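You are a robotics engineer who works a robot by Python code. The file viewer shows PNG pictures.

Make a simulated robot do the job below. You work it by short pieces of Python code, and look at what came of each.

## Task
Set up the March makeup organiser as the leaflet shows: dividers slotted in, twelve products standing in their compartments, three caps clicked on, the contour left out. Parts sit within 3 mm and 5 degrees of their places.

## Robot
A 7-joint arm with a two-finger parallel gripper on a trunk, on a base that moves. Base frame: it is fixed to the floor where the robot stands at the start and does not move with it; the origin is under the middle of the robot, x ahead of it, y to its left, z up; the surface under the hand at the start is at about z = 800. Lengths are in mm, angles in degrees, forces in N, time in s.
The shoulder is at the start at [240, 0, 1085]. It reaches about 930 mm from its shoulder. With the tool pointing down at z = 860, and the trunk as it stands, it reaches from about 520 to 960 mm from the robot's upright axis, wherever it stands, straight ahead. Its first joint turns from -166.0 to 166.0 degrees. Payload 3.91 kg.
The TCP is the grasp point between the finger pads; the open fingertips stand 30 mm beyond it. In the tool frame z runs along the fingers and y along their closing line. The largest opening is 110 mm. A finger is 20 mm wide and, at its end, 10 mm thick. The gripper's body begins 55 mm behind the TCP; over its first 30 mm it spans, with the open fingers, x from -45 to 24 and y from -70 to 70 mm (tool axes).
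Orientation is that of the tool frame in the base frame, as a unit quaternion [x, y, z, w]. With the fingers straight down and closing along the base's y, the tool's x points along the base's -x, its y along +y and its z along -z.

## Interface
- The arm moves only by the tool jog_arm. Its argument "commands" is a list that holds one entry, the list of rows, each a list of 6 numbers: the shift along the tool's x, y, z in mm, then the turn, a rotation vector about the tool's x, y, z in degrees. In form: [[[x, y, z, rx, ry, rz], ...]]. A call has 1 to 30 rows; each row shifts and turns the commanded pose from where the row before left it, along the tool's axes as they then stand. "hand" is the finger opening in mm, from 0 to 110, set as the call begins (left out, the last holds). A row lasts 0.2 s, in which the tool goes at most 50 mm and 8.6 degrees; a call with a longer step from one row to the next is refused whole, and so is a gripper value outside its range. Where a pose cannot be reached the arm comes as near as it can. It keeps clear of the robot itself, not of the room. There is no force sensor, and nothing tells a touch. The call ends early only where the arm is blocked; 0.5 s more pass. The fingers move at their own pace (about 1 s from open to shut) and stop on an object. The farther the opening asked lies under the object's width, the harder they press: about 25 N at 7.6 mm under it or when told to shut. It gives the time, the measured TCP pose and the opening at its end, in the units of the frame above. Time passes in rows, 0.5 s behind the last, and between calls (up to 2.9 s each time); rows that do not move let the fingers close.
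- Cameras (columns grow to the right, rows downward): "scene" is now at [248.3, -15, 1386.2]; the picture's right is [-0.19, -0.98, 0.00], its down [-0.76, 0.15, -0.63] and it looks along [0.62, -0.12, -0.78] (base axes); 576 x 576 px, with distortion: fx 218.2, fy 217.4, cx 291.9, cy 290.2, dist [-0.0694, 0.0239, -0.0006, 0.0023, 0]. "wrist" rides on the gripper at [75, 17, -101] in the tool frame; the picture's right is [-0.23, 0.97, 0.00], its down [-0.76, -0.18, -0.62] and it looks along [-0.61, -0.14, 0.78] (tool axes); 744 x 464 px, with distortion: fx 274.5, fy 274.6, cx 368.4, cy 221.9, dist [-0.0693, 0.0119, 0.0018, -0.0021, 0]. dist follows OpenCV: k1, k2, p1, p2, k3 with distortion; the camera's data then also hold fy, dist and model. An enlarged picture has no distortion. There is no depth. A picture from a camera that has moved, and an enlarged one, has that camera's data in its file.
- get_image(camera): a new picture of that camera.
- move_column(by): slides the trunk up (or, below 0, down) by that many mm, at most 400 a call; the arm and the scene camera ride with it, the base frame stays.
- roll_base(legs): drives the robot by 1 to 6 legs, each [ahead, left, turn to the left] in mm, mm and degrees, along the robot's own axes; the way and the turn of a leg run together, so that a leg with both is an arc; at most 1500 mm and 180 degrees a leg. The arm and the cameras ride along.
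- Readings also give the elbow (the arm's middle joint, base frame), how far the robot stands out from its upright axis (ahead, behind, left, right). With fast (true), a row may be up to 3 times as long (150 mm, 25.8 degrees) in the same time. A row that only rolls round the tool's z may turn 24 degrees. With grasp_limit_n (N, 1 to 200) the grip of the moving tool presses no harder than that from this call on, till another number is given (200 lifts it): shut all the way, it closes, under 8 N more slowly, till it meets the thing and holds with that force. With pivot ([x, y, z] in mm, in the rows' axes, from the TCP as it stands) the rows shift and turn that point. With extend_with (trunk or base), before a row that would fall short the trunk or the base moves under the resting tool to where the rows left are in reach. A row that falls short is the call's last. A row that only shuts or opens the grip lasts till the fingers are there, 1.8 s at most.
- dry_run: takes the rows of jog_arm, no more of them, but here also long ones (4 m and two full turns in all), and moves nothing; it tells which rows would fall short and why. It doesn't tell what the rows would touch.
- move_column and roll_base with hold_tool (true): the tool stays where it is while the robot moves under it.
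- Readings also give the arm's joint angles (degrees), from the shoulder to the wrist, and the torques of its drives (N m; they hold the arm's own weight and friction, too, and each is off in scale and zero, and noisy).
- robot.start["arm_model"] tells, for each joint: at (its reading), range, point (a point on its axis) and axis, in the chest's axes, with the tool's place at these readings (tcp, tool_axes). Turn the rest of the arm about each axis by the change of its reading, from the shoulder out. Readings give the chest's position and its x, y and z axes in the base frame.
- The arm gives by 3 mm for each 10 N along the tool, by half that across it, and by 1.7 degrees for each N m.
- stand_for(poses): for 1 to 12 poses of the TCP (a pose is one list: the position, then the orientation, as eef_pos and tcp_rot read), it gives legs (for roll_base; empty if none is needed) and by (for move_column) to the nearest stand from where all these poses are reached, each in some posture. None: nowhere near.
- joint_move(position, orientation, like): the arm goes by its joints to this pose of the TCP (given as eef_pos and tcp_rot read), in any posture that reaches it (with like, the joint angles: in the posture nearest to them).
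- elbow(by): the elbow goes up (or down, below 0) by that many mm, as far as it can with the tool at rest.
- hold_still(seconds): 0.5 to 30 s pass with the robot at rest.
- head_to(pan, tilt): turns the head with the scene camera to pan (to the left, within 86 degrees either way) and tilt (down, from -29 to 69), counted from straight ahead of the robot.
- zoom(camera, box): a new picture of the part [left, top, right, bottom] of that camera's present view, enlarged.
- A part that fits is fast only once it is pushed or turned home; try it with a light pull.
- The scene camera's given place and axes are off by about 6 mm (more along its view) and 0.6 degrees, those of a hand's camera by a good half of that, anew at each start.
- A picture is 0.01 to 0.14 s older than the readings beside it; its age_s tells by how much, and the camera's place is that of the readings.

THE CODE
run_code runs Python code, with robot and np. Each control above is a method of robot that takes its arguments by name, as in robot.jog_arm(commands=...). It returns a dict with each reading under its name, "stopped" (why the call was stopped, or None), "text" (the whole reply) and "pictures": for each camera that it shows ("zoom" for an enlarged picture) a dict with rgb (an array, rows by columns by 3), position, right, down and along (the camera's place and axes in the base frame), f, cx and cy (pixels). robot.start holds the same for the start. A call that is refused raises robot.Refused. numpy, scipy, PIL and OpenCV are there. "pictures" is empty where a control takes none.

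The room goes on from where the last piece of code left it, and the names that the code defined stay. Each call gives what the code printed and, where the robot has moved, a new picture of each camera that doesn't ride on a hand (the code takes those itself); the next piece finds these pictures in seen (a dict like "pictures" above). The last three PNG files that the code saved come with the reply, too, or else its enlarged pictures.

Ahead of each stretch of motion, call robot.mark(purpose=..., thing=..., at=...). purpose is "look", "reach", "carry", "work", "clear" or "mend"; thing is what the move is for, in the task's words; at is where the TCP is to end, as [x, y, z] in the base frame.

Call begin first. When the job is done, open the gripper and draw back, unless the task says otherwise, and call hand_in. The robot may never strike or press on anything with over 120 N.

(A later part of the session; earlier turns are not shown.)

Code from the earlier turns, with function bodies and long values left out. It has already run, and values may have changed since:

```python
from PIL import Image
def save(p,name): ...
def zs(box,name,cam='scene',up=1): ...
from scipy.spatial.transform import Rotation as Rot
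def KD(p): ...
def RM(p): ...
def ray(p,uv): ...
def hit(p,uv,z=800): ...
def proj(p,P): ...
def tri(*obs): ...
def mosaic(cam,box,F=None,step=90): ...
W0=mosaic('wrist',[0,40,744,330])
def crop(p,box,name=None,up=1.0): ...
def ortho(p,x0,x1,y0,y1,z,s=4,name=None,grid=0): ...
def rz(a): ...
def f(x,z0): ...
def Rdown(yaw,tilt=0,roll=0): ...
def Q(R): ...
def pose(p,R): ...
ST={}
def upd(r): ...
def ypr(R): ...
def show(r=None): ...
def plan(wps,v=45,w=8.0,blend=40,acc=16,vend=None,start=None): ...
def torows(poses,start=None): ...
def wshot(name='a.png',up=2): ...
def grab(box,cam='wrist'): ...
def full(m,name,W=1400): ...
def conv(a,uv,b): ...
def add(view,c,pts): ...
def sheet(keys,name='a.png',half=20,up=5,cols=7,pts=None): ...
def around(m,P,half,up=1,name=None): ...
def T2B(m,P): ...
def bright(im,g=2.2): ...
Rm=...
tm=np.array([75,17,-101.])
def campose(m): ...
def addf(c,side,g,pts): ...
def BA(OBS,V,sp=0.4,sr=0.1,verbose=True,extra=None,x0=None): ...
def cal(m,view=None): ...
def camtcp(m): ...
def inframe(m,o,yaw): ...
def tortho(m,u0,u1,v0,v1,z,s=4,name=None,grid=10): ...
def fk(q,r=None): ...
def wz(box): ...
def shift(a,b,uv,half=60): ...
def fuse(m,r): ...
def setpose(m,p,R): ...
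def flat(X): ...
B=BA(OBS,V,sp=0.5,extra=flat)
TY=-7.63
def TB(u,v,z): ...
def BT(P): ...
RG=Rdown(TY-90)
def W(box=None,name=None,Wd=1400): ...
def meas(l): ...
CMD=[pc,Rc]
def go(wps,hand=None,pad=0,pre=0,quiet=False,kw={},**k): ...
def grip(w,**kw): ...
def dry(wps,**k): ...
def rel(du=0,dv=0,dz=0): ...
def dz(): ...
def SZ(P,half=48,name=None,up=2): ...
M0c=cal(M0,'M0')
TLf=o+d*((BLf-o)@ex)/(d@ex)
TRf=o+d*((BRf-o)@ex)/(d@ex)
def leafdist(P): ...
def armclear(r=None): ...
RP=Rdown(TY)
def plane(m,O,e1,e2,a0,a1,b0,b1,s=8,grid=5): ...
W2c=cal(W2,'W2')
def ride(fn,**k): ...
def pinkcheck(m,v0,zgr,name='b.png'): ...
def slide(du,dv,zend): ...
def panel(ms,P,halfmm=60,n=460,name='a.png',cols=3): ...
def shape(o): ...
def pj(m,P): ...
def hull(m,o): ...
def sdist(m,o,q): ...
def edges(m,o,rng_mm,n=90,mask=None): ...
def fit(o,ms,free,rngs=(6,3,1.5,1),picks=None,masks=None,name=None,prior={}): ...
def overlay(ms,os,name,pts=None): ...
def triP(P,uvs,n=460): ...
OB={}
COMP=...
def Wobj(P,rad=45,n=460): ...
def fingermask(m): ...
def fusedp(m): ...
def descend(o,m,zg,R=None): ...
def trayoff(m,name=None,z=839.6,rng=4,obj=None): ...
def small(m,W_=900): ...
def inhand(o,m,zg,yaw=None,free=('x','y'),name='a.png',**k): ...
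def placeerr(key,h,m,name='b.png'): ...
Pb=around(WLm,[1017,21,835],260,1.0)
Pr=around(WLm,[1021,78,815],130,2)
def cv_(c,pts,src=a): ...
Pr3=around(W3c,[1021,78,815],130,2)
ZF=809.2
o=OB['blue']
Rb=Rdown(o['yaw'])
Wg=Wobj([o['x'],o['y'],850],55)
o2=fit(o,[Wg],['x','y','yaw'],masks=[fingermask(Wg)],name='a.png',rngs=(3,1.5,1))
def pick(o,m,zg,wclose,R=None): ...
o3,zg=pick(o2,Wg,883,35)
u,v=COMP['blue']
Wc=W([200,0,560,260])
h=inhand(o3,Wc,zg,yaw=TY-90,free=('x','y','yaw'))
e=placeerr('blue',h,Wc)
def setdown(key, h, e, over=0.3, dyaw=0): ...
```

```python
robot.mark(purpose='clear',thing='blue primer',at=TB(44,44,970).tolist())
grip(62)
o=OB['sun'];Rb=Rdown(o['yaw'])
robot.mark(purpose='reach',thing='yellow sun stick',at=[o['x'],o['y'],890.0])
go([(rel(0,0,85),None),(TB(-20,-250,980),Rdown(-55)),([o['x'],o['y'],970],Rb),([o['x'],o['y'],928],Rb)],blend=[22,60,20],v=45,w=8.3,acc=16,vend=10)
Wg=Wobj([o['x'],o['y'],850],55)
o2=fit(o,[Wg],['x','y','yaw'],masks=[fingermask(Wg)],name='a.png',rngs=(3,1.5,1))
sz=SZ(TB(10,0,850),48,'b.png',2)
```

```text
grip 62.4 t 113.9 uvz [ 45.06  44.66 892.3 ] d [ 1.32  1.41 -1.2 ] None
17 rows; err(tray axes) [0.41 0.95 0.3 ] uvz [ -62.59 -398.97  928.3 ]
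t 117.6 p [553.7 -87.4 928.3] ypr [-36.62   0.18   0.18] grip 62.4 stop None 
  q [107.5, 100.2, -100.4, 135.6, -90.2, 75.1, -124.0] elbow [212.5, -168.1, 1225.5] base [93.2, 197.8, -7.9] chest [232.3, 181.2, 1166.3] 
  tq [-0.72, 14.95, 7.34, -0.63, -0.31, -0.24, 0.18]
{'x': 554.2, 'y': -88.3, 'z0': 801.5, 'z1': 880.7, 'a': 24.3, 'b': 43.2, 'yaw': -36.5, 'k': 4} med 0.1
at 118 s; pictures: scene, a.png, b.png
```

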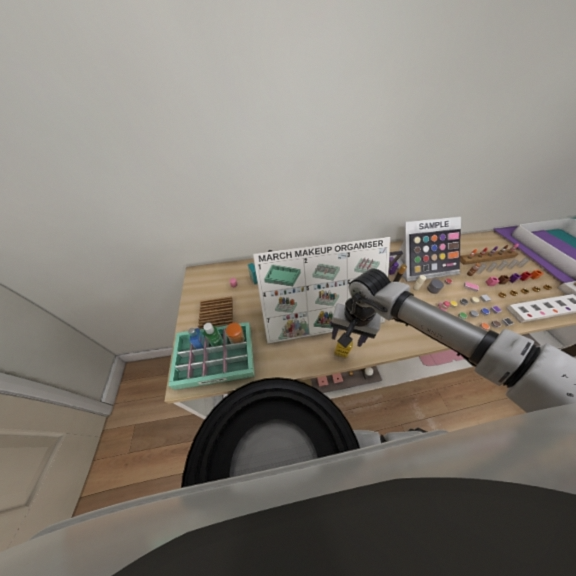

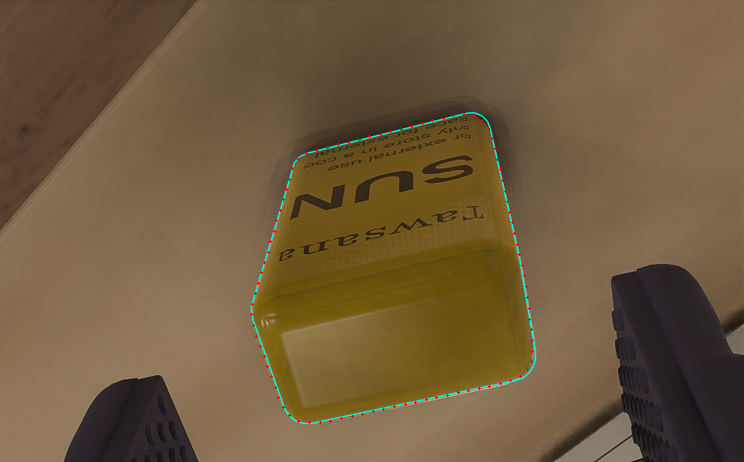

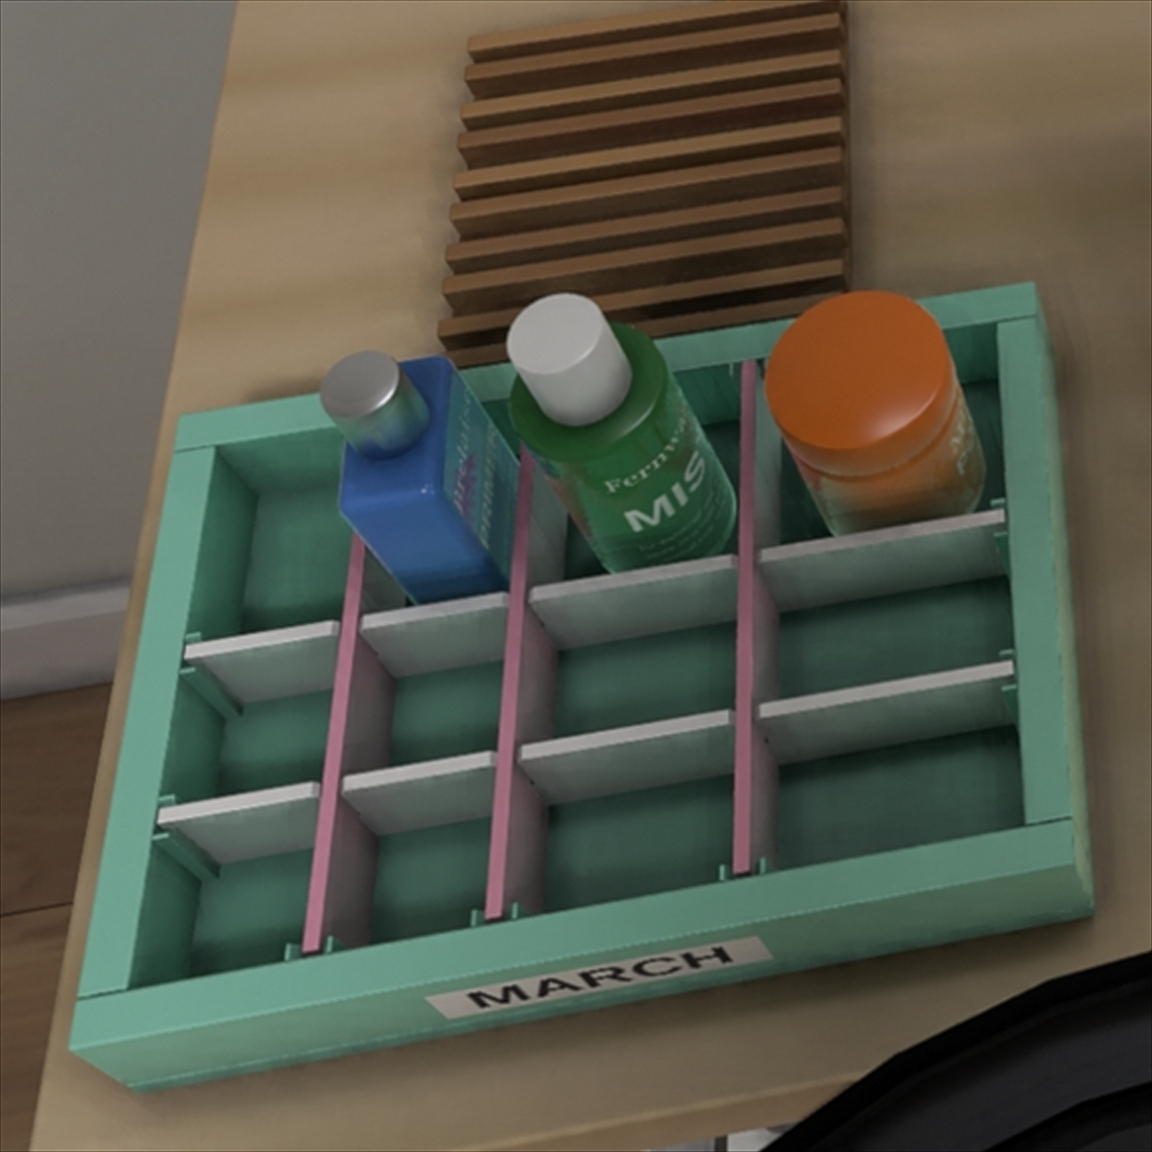

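```python
o3,zg=pick(o2,Wg,889,35)
u,v=COMP['sun']
robot.mark(purpose='carry',thing='yellow sun stick',at=TB(u,v,898).tolist())
go([(rel(0,0,100),None),(TB(-20,-230,1016),Rdown(-55)),(TB(u-1,v-1,1016),RG),(TB(u-1,v-1,zg+46),None)],blend=[45,60,28],v=45,w=8.3,acc=14,vend=8)
Wc=W([200,0,560,260]);h=inhand(o3,Wc,zg,yaw=TY-90,free=('x','y','yaw'));e=placeerr('sun',h,Wc)
```

```text
5 rows; err(tray axes) [-0.1  -0.35 -0.77] uvz [ -62.17 -401.33  887.9 ]
t 118.9 p [553.8 -89.8 887.9] ypr [-36.62   0.18   0.18] grip 62.4 stop None 
  q [105.8, 97.4, -106.6, 134.2, -96.4, 72.7, -123.0] elbow [221.5, -174.6, 1203.0] base [93.2, 197.8, -7.9] chest [232.3, 181.2, 1166.3] 
  tq [-1.05, 15.28, 7.31, -0.1, -0.33, -0.2, 0.21]
{'x': 553.3, 'y': -88.4, 'z0': 801.5, 'z1': 880.7, 'a': 24.3, 'b': 43.2, 'yaw': -36.2, 'k': 4} med 0.07
left to centre [-0.73  0.41 -0.  ] yaw [-36.59   0.27   0.18]
grip 43.1
20 rows; err(tray axes) [ 0.72 -0.65 -0.88] uvz [ 43.72  86.35 933.  ]
t 125.1 p [723.5 379.5 933. ] ypr [-97.7    0.16   0.01] grip 43.1 stop None 
  q [19.3, 102.0, -102.1, 114.9, -83.9, 74.2, 3.4] elbow [661.9, 33.8, 1230.7] base [93.2, 197.8, -7.9] chest [232.8, 180.6, 1164.0] 
  tq [-0.87, 18.01, 8.95, -2.12, -0.27, -0.1, 0.14]
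{'x': 723.9, 'y': 379.2, 'z0': np.float64(846.3), 'z1': np.float64(925.5), 'a': 24.3, 'b': 43.2, 'yaw': -97.8, 'k': 4} med 0.18
tray off 0.5 0.5 thing [44.12 86.07] tcp [ 44.02  86.45 932.68] correction [0.38 2.43]
at 125 s; pictures: scene, c.png, a.png, b.png
```

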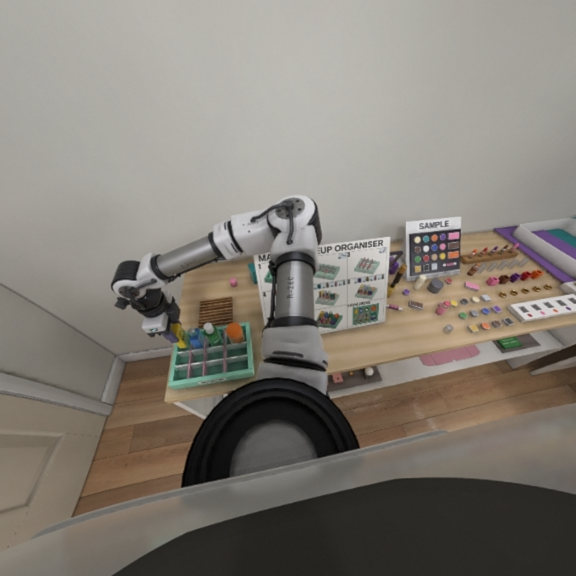

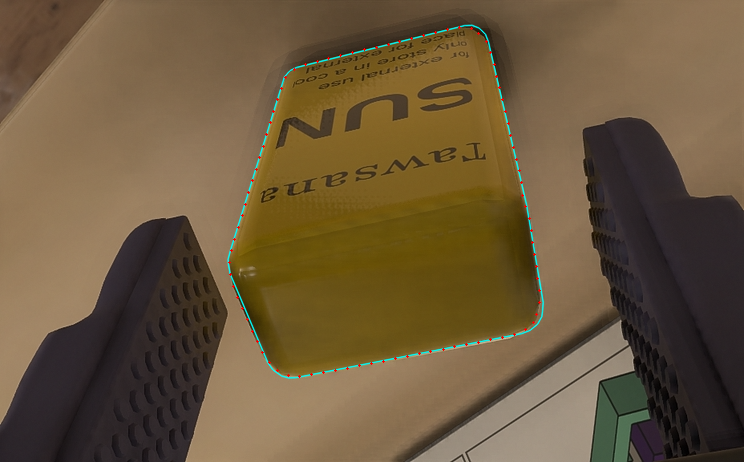

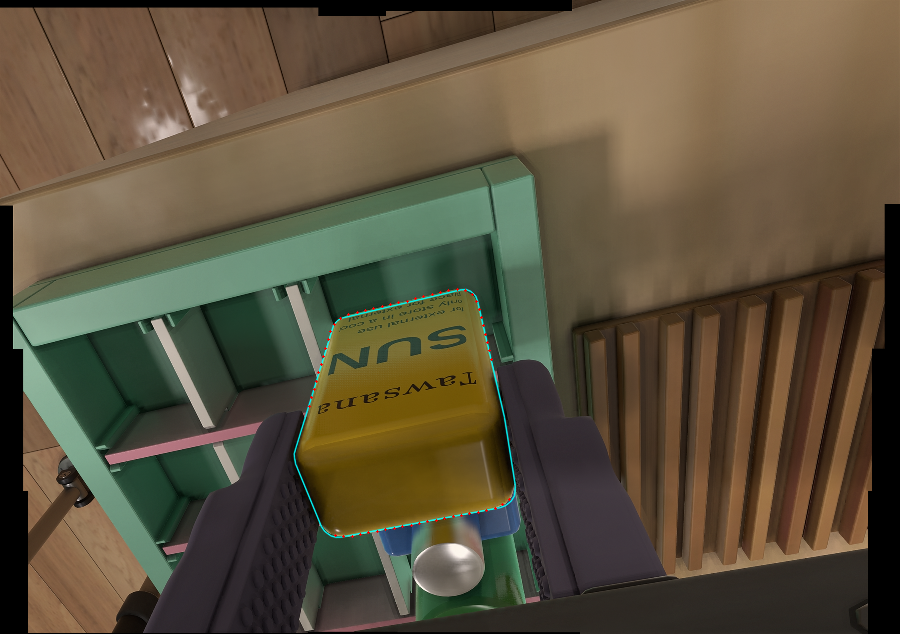

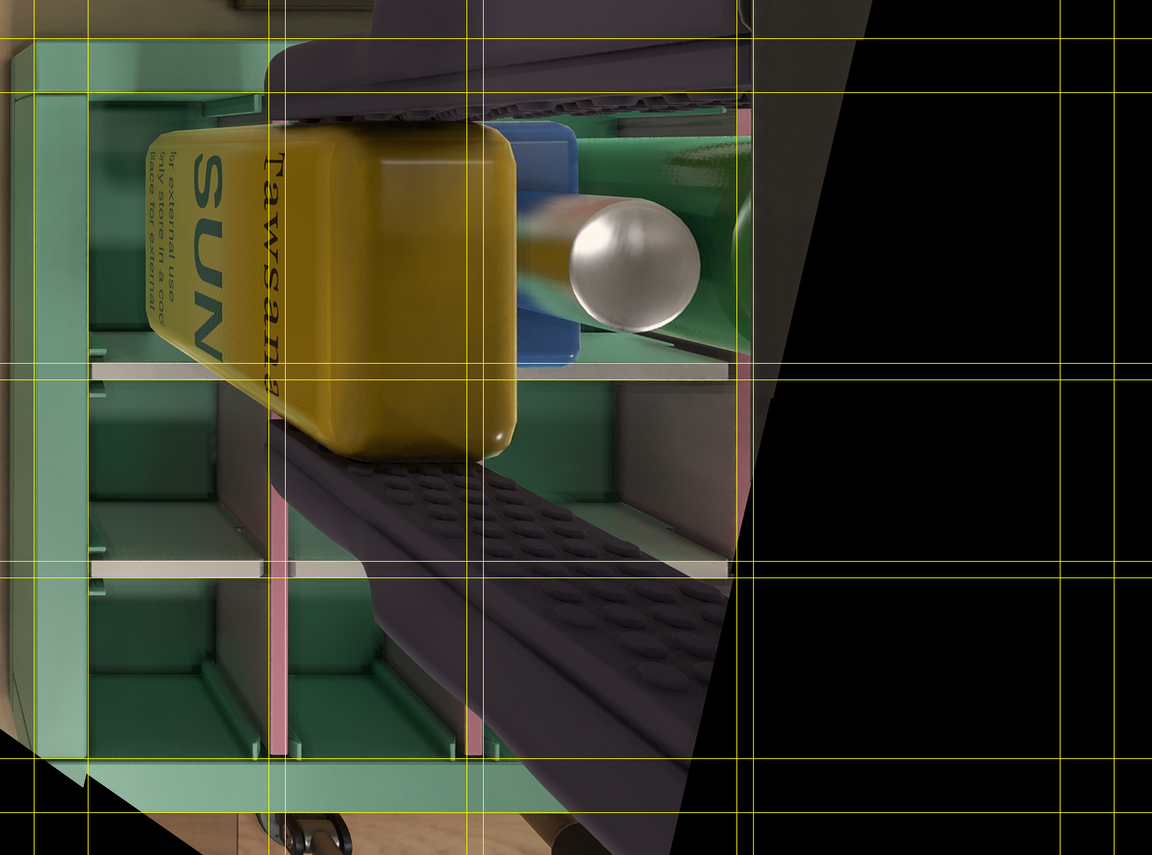

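```python
m=setdown('sun',h,e*0.9)
for k in('teal','base','rcap','pcap'):print(k,BT([OB[k]['x'],OB[k]['y'],0]),OB[k].get('yaw'))
print('wall',BT([1129.6,383.7,0]),BT([1065.2,-100.8,0]),'leaflet',BT(TLf),BT(TRf))
```

```text
6 rows; err(tray axes) [ 1.35 -0.29  0.76] uvz [ 44.69  88.9  896.8 ]
t 126.6 p [724.8 381.9 896.8] ypr [-97.7    0.24   0.1 ] grip 43.1 stop None 
  q [17.8, 99.2, -106.0, 113.7, -87.9, 71.8, 4.2] elbow [672.2, 41.4, 1213.4] base [93.2, 197.8, -7.9] chest [232.7, 180.6, 1164.1] 
  tq [-0.83, 16.86, 7.3, -1.43, -0.52, -0.23, 0.11]
tray 0.2 0.3 tcp-in-tray [ 44.81  88.83 896.48] dz 0.7569118314678462 rise over grasp 8.59272844746431
teal [ 308.49 -153.51    0.  ] -78.87266111391298
base [ 379.95 -232.1     0.  ] -53.94322381735681
rcap [ 374.54 -170.29    0.  ] None
pcap [298.23 -67.27   0.  ] None
wall [445.66 144.43   0.  ] [ 446.16 -344.33    0.  ] leaflet [ 168.05 -168.45 1061.88] [ 169.49 -590.63 1064.64]
at 127 s; pictures: scene, 521_zoom.png
```

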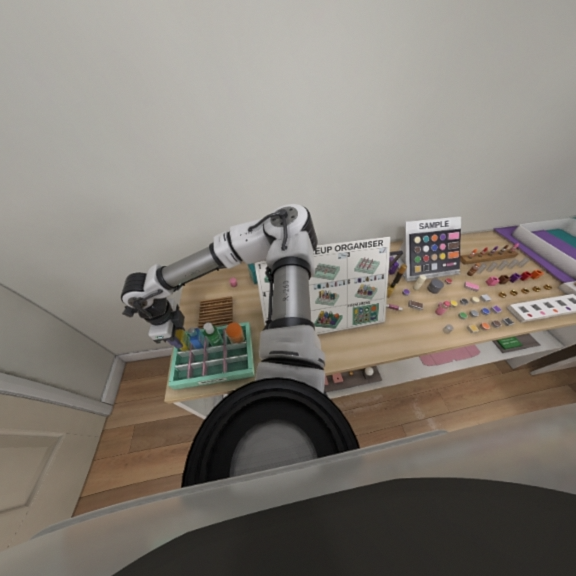

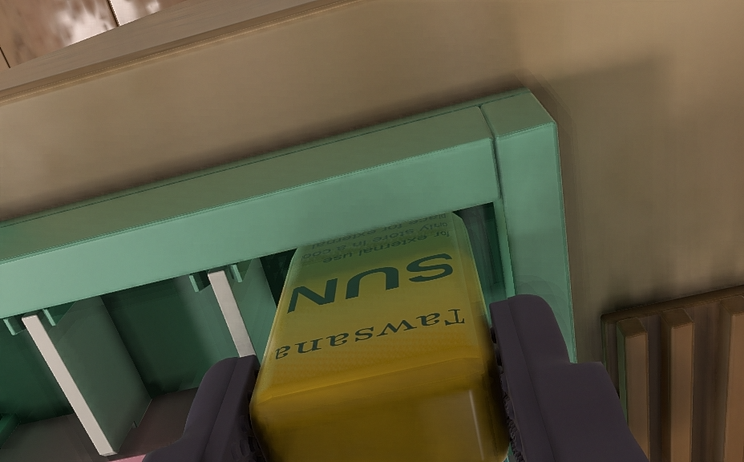

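```python
robot.mark(purpose='clear',thing='yellow sun stick',at=TB(44,88,970).tolist())
grip(68)
o=OB['teal'];Rb=Rdown(o['yaw'])
robot.mark(purpose='reach',thing='teal brow soap',at=[o['x'],o['y'],890.0])
go([(rel(0,0,95),None),(TB(225,-25,1010),Rdown(-88)),([o['x'],o['y'],1000],Rb),([o['x'],o['y'],945],Rb)],blend=[22,60,22],v=45,w=8.3,acc=16,vend=10);print(armclear())
Wg=Wobj([o['x'],o['y'],850],55)
o2=fit(o,[Wg],['x','y','yaw'],masks=[fingermask(Wg)],name='a.png',rngs=(3,1.5,1))
WB=W([400,0,744,300],'b.png',1100)
sz=SZ(TB(10,0,850),48,'c.png',2)
```

```text
grip 67.9 t 127.6 uvz [ 44.15  89.13 893.4 ] d [ 0.81 -0.06 -2.64] None
15 rows; err(tray axes) [ 0.27 -1.09  1.2 ] uvz [ 308.76 -154.6   946.2 ]
t 131.2 p [954.2 105.5 946.2] ypr [-78.88  -0.     0.  ] grip 67.9 stop None 
  q [33.1, 95.6, -100.0, 71.8, -81.6, 82.3, -71.3] elbow [624.8, -43.0, 1194.6] base [93.2, 197.8, -7.9] chest [232.8, 180.6, 1164.0] 
  tq [-1.45, 23.13, 8.18, -2.12, -0.33, -0.07, 0.1]
{'upper': np.float64(212.8072697228571), 'elbow': np.float64(132.723158646767), 'fore': np.float64(110.22351491250794), 'hand': np.float64(140.63098127811088)}
{'x': 955.9, 'y': 108.1, 'z0': 801.5, 'z1': 878.2, 'a': 22.7, 'b': 50.5, 'yaw': -78.8, 'k': 2.5} med 0.1
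at 131 s; pictures: scene, a.png, b.png, c.png
```

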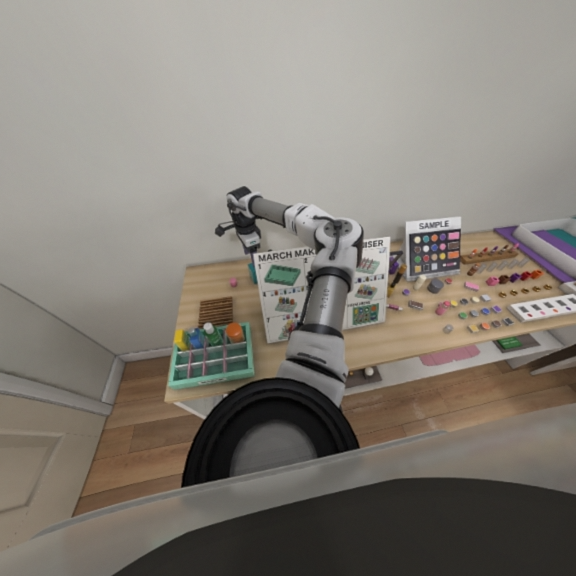

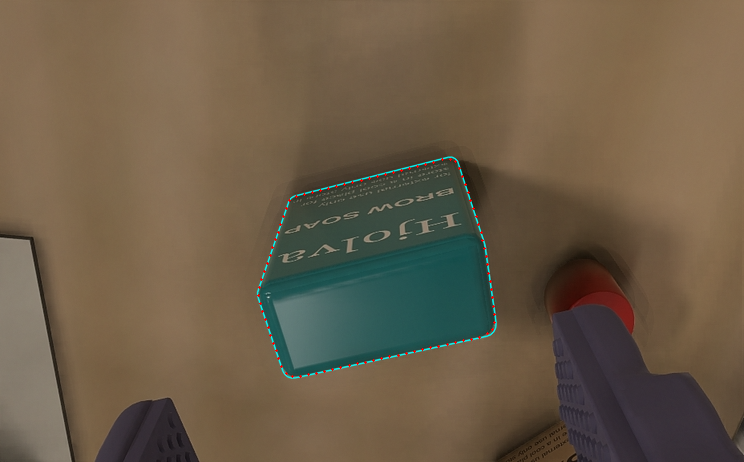

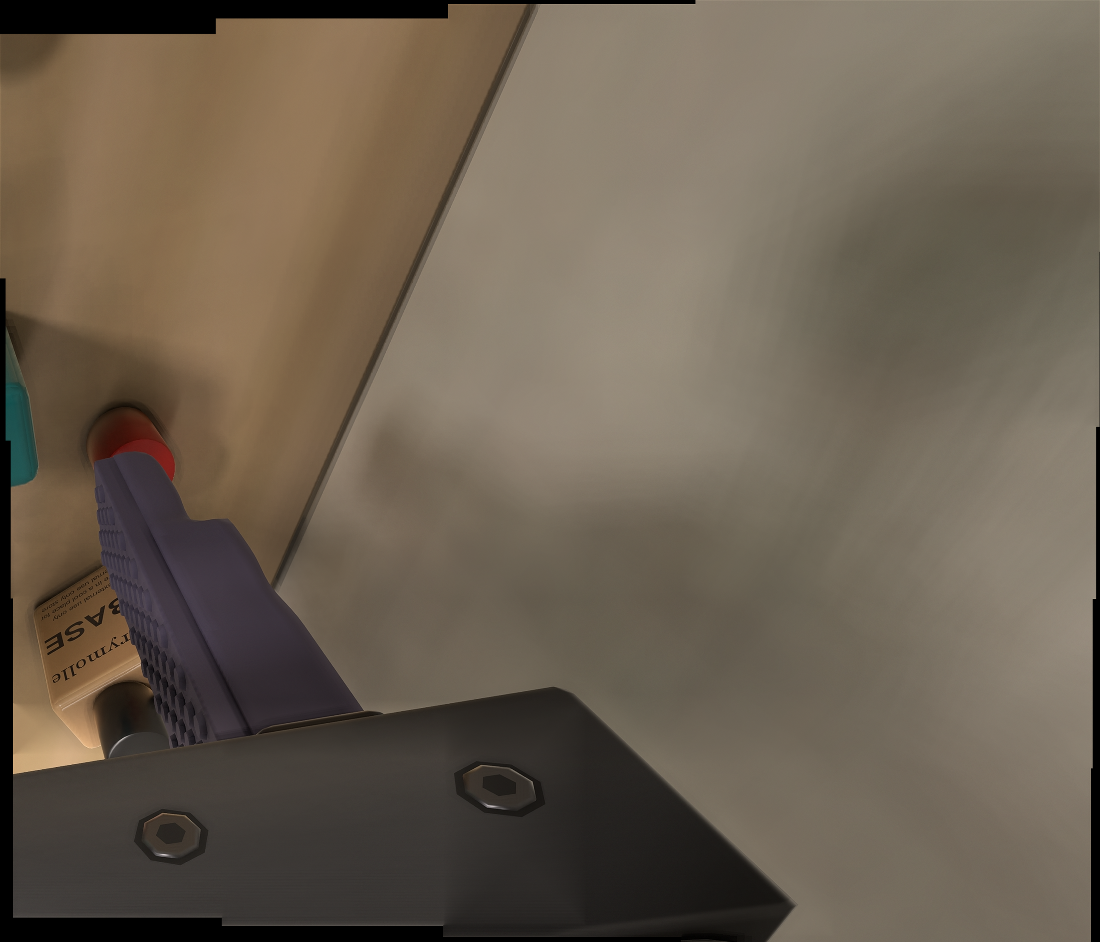

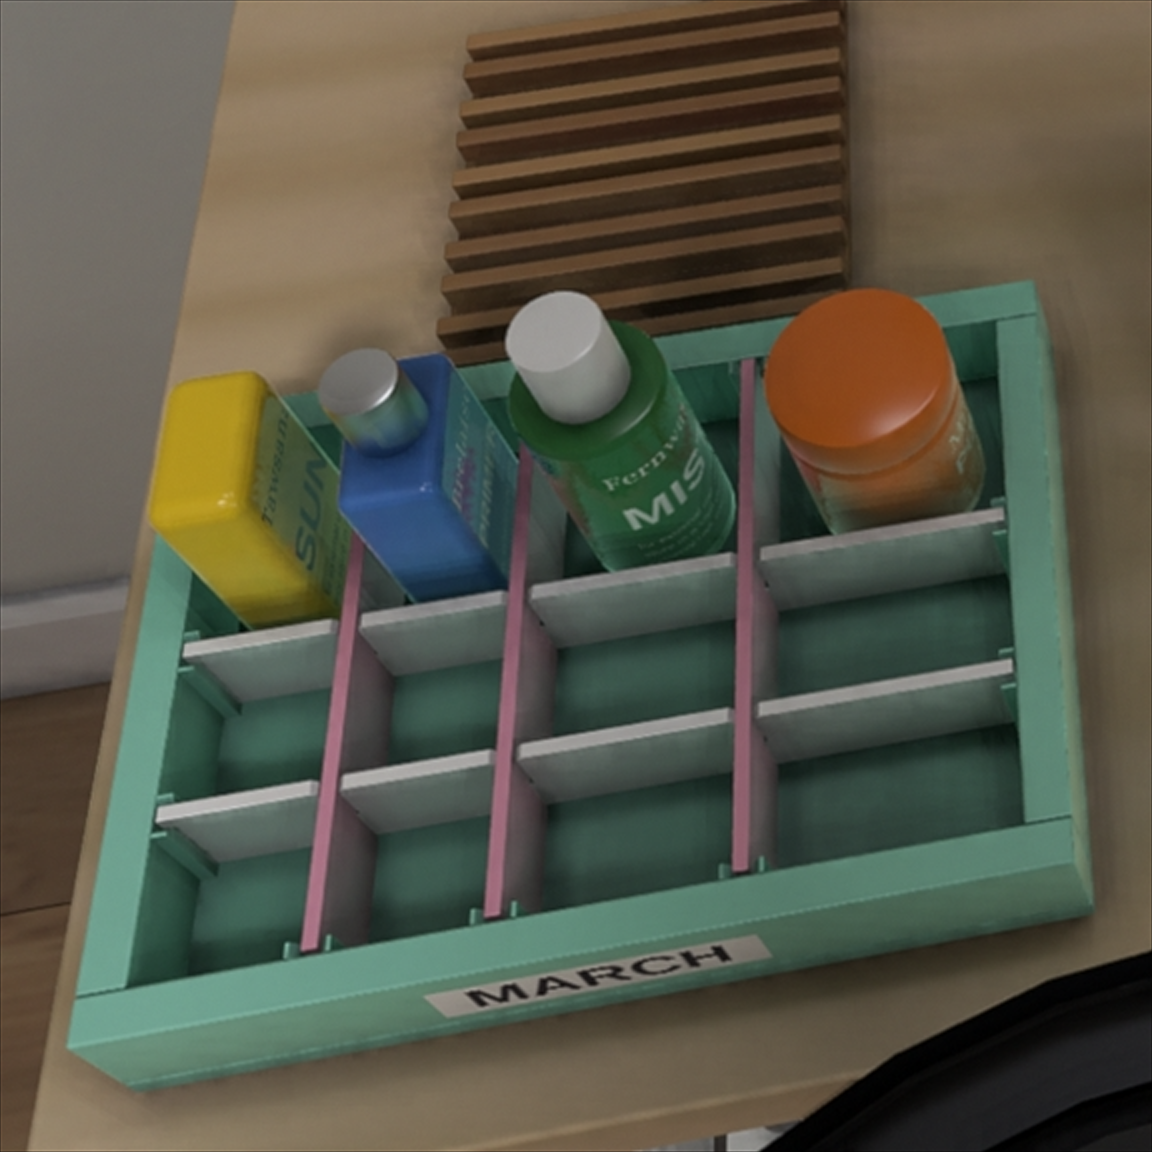

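```python
r=upd(robot.elbow(by=70))
o3,zg=pick(o2,Wg,890,43);print(armclear())
u,v=COMP['teal']
robot.mark(purpose='carry',thing='teal brow soap',at=TB(u,v,898).tolist())
go([(rel(0,0,110),None),(TB(230,-35,1016),Rdown(-62)),(TB(90,-35,1016),Rdown(-30)),(TB(u-1,v,1012),RP),(TB(u-1,v,zg+46),None)],blend=[45,60,50,25],v=45,w=8.3,acc=14,vend=8)
Wc=W([200,0,560,260]);h=inhand(o3,Wc,zg,yaw=TY,free=('x','y','yaw'));e=placeerr('teal',h,Wc)
```

```text
6 rows; err(tray axes) [-0.06 -1.3   0.09] uvz [ 309.91 -151.92  889.3 ]
t 133.8 p [955.7 108.  889.3] ypr [-78.97  -0.     0.  ] grip 67.9 stop None 
  q [26.5, 103.4, -123.0, 69.9, -64.0, 65.3, -75.1] elbow [643.2, -8.6, 1230.2] base [93.2, 197.8, -7.9] chest [232.8, 179.9, 1166.8] 
  tq [-0.59, 24.32, 6.17, -3.34, -0.39, -0.27, 0.15]
{'x': 955.8, 'y': 109.0, 'z0': 801.5, 'z1': 878.2, 'a': 22.7, 'b': 50.5, 'yaw': -77.2, 'k': 2.5} med 0.18
left to centre [ 0.05  1.15 -0.  ] yaw [-79.     0.08  -0.02]
grip 51.2
{'upper': np.float64(230.12623251633946), 'elbow': np.float64(142.95219997196332), 'fore': np.float64(97.69685598141287), 'hand': np.float64(143.25830606383724)}
18 rows; err(tray axes) [ 0.33  0.71 -0.43] uvz [-10.67 -73.29 935.3 ]
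t 138.6 p [648.4 228.5 935.3] ypr [-7.91  0.12 -0.11] grip 51.2 stop None 
  q [48.5, 102.1, -99.9, 138.3, -89.3, 74.5, -91.3] elbow [560.6, -109.6, 1237.0] base [93.2, 197.8, -7.9] chest [232.8, 179.9, 1166.7] 
  tq [-2.01, 14.39, 6.64, -0.75, -0.31, -0.26, 0.16]
{'x': 648.5, 'y': 229.1, 'z0': np.float64(846.9), 'z1': np.float64(923.6), 'a': 22.7, 'b': 50.5, 'yaw': -7.1, 'k': 2.5} med 0.18
tray off 0.35 0.8 thing [-10.66 -72.72] tcp [-10.81 -73.22 935.12] correction [ 1.01 -0.48]
at 139 s; pictures: scene, c.png, a.png, b.png
```

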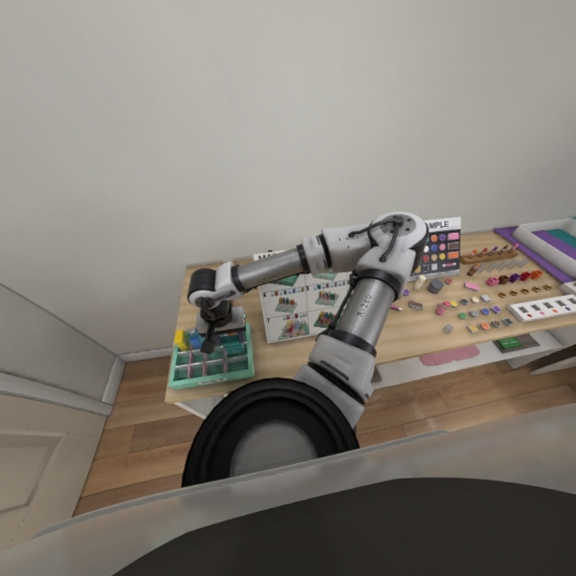

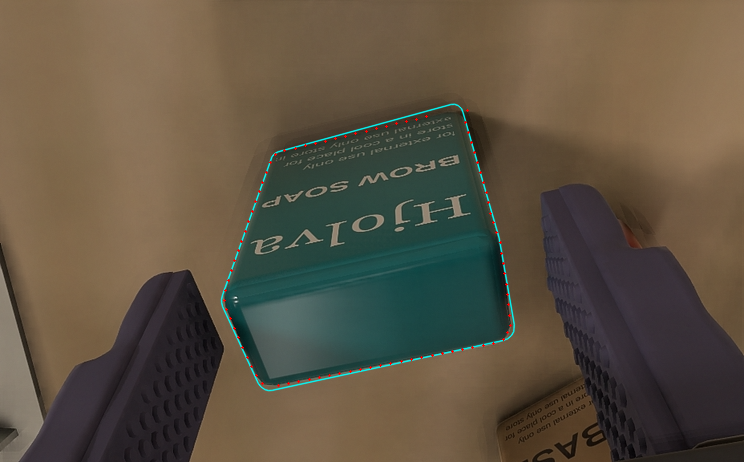

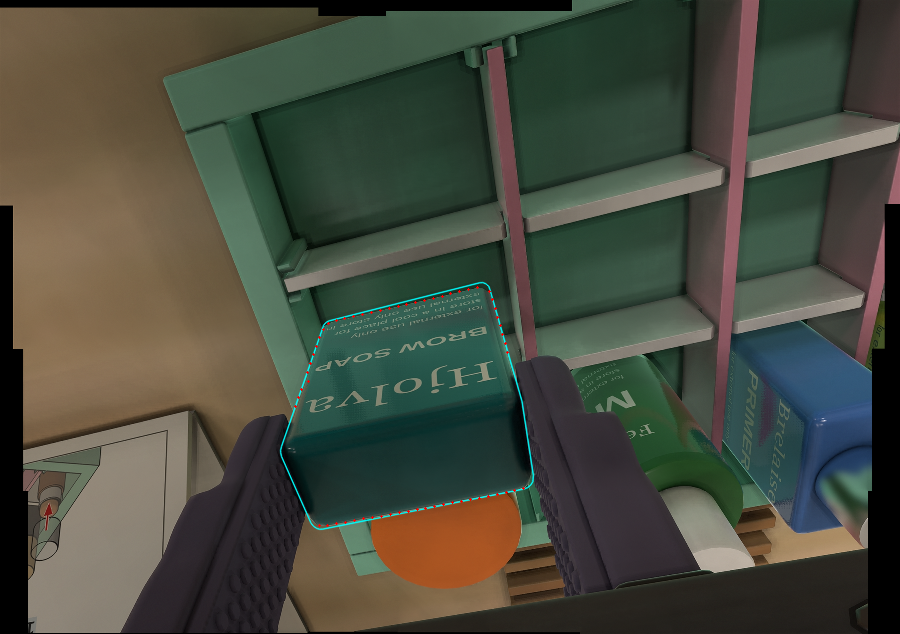

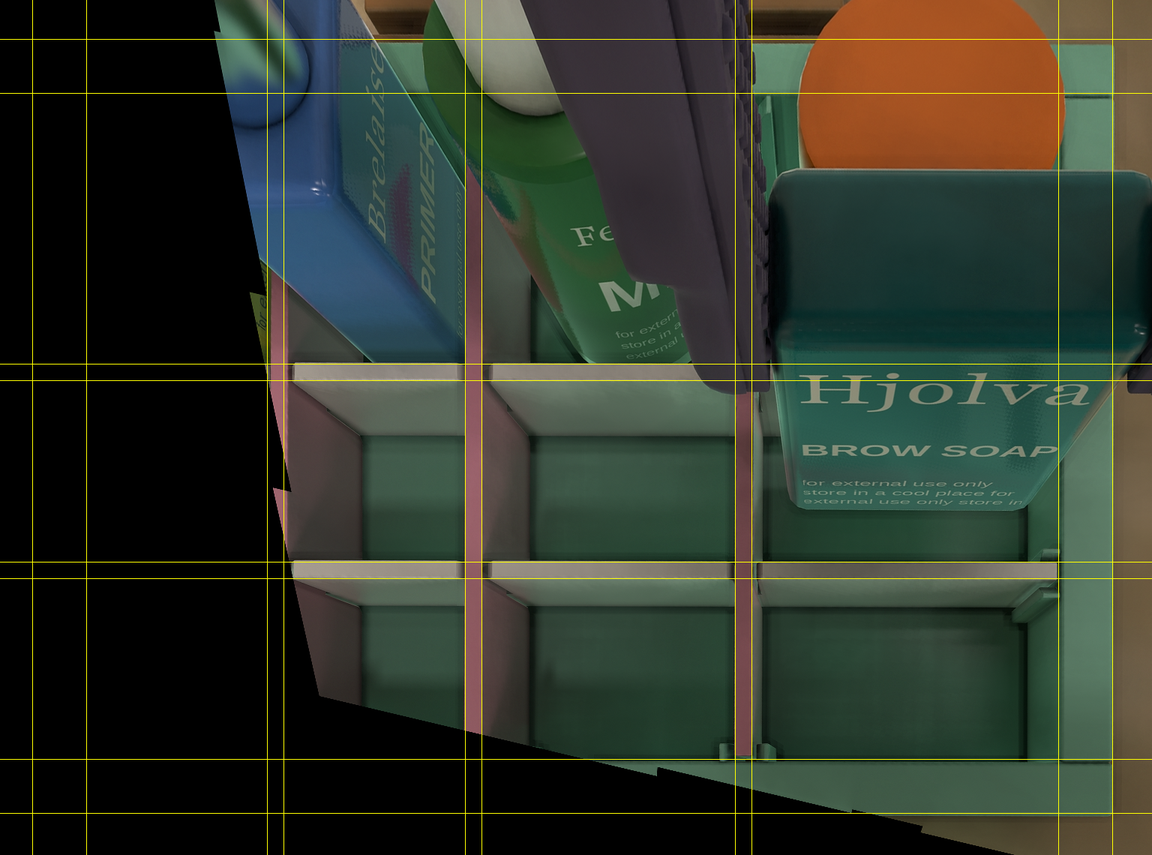

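```python
m=setdown('teal',h,np.array([0.7,-0.3]))
Pb2=around(WB,[1015,20,835],330,0.8);Pr2=around(WB,[1018,82,815],200,1.3)
ob=fit(OB['base'],[Pb,Pb2],['x','y','z1','yaw'],masks=[None,fingermask(Pb2)],name='a.png',rngs=(3,1.5,1))
orc=fit(OB['rcap'],[Pr,Pr2,Pr3],['x','y','z1'],masks=[None,fingermask(Pr2),None],name='b.png',rngs=(3,1.5,1))
Rf=Rdown(ob['yaw'],15);print(Rf[:,2])
dry([(rel(0,0,90),None),(TB(230,-35,1010),Rdown(-35,8)),(np.array([ob['x'],ob['y'],872])-100*Rf[:,2],Rf),([ob['x'],ob['y'],872],Rf)]);
```

```text
6 rows; err(tray axes) [-0.94  0.03  1.07] uvz [-11.24 -74.27 898.6 ]
t 140.1 p [647.7 227.6 898.6] ypr [-7.91  0.24 -0.1 ] grip 51.2 stop None 
  q [47.1, 99.4, -106.0, 137.2, -95.5, 72.3, -90.3] elbow [563.9, -108.3, 1216.0] base [93.2, 197.8, -7.9] chest [232.8, 179.9, 1166.8] 
  tq [-0.51, 14.53, 6.63, -0.4, -0.15, -0.28, 0.15]
tray -0.65 0.5 tcp-in-tray [-10.05 -74.85 898.24] dz 1.0710816164427115 rise over grasp 8.502332618353307
{'x': 1014.4, 'y': 19.3, 'z0': 801.5, 'z1': 860.9, 'a': 25.1, 'b': 39.4, 'yaw': -54.0, 'k': 2.5} med 0.07
{'x': 1018.0, 'y': 80.9, 'z0': 801.5, 'z1': 826.2, 'r': 10.9} med 0.18
[ 0.15 -0.21 -0.97]
18 1 every row is in reach
at 140 s; pictures: scene, a.png, b.png
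```

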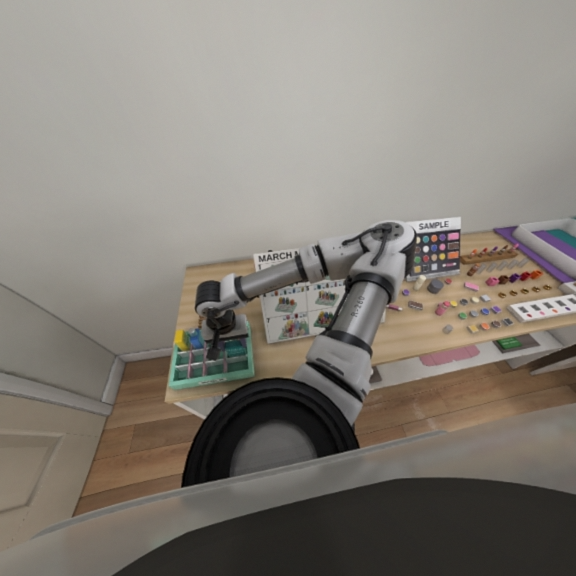

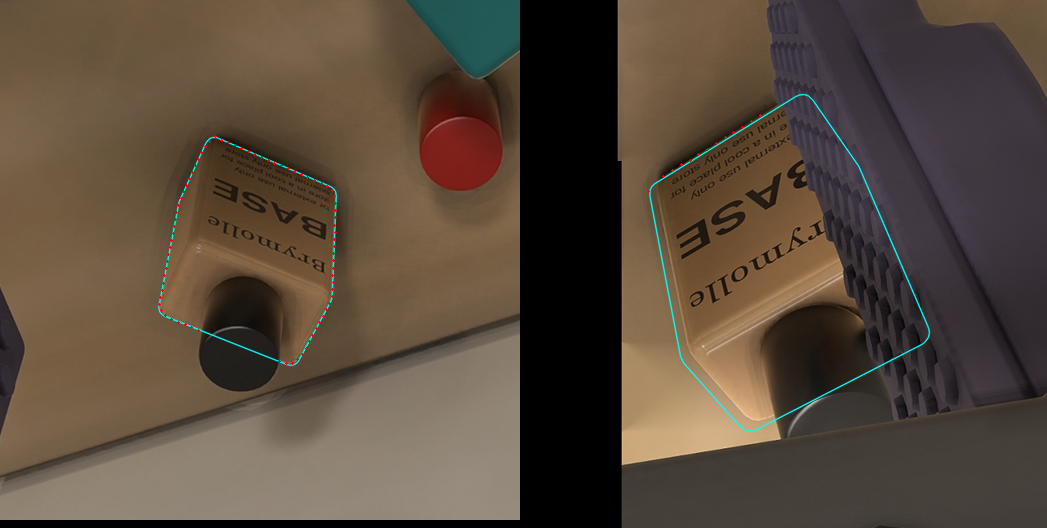

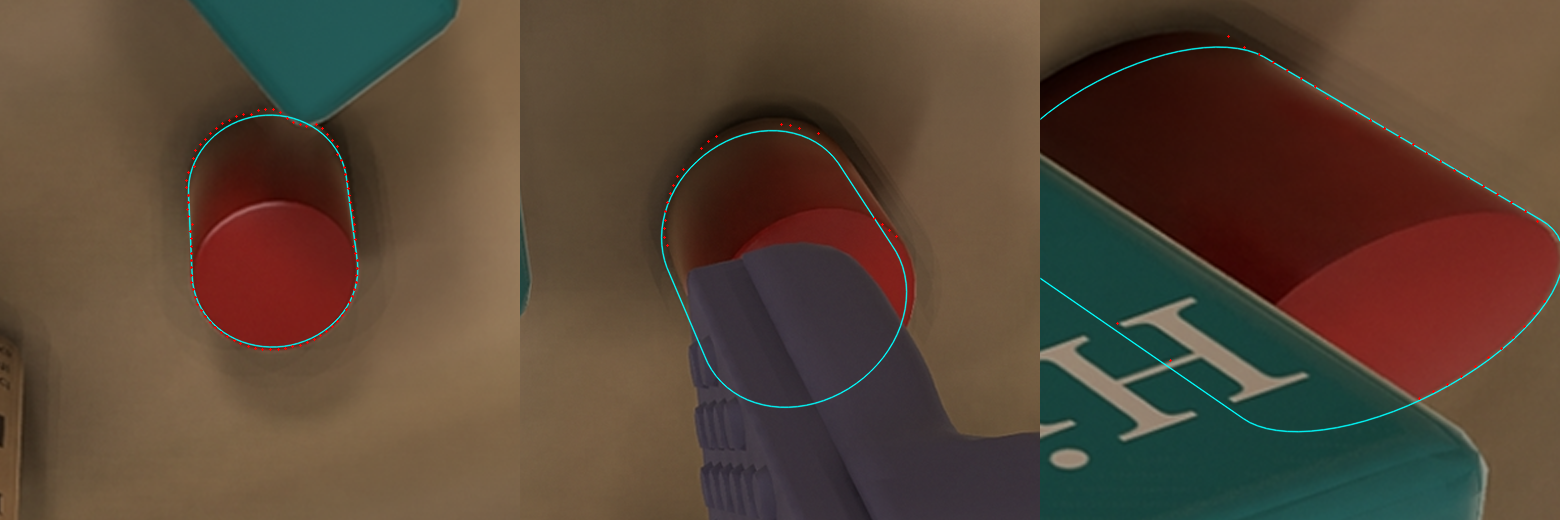

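```python
p,R,g=W2c['tcp']
q=dict(W2c);pc=tm+Rm@B['cw'][:3];Rc=Rm@Rot.from_rotvec(np.radians(B['cw'][3:])).as_matrix()
def intool(m):
    q=dict(m);q['position']=pc;q['right'],q['down'],q['along']=Rc.T;return q
ims=[bright(plane(intool(W2c),np.array([x,0,0.]),[0,1,0],[0,0,1],-35,35,-25,35,9)) for x in(10,6)]
Image.fromarray(np.hstack(ims)).save('a.png')
# the start picture shows the left finger from the robot's side
p0,R0,_=W0['tcp'];Image.fromarray(bright(plane(M0c,p0+R0@[0,0,0],-R0[:,1],-R0[:,2],-85,-35,-40,70,9))).save('b.png')
```

```text
at 140 s; pictures: a.png, b.png
```

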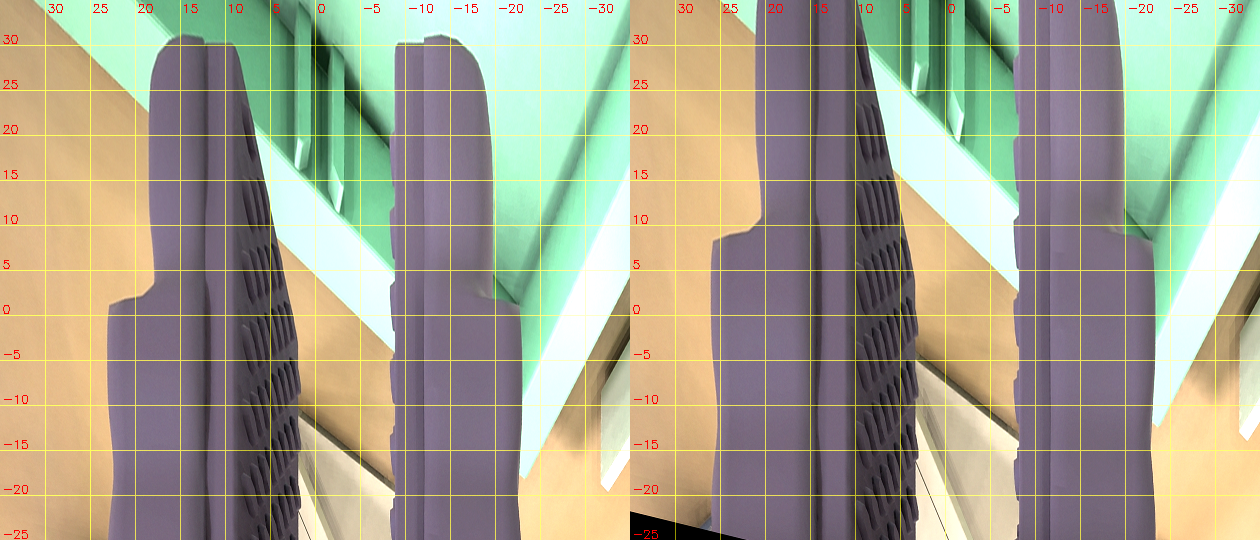

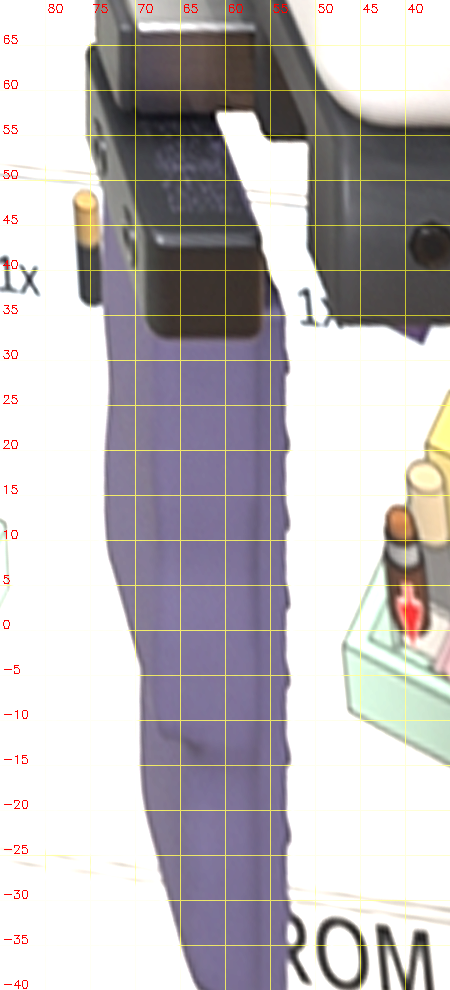

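```python
robot.mark(purpose='clear',thing='teal brow soap',at=TB(-10,-74,970).tolist())
grip(60)
o=dict(ob);o['x']+=1;o['y']+=1
def gp(o,zc,R,dz_=20): return np.array([o['x'],o['y'],zc])-dz_*R[:,2]
G=gp(o,851,Rf)
robot.mark(purpose='reach',thing='foundation bottle',at=G.tolist())
go([(rel(0,0,100),None),(TB(110,-40,1005),Rdown(-18,4)),(TB(235,-50,1010),Rdown(-35,10)),(G-125*Rf[:,2],Rf),(G-65*Rf[:,2],Rf)],blend=[22,50,60,22],v=45,w=8.3,acc=16,vend=10);print(armclear())
Wg=Wobj([o['x'],o['y'],840],55)
o2=fit(o,[Wg],['x','y','yaw'],masks=[fingermask(Wg)],name='a.png',rngs=(3,1.5,1))
wshot('b.png');sz=SZ(ST['p']+[-70,0,170],50,'c.png',2)
```

```text
grip 60.0 t 140.8 uvz [ -9.85 -75.6  897.4 ] d [ 0.45 -1.3  -0.13] None
17 rows; err(tray axes) [-0.9  -0.63 -0.2 ] uvz [ 364.65 -215.62  932.9 ]
t 144.6 p [1001.5   37.6  932.9] ypr [-54.13  15.16   0.13] grip 60.0 stop None 
  q [31.0, 97.1, -107.1, 65.3, -91.4, 74.9, -98.4] elbow [631.5, -30.3, 1199.4] base [93.2, 197.8, -7.9] chest [232.8, 179.9, 1166.7] 
  tq [-1.19, 24.82, 7.0, -2.6, -0.73, -0.22, 0.12]
{'upper': np.float64(213.66838573407887), 'elbow': np.float64(131.22860130958253), 'fore': np.float64(107.5097887895957), 'hand': np.float64(169.1816258971869)}
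{'x': 1015.2, 'y': 21.0, 'z0': 801.5, 'z1': 860.9, 'a': 25.1, 'b': 39.4, 'yaw': -53.6, 'k': 2.5} med 0.06
at 145 s; pictures: scene, a.png, b.png, c.png
```

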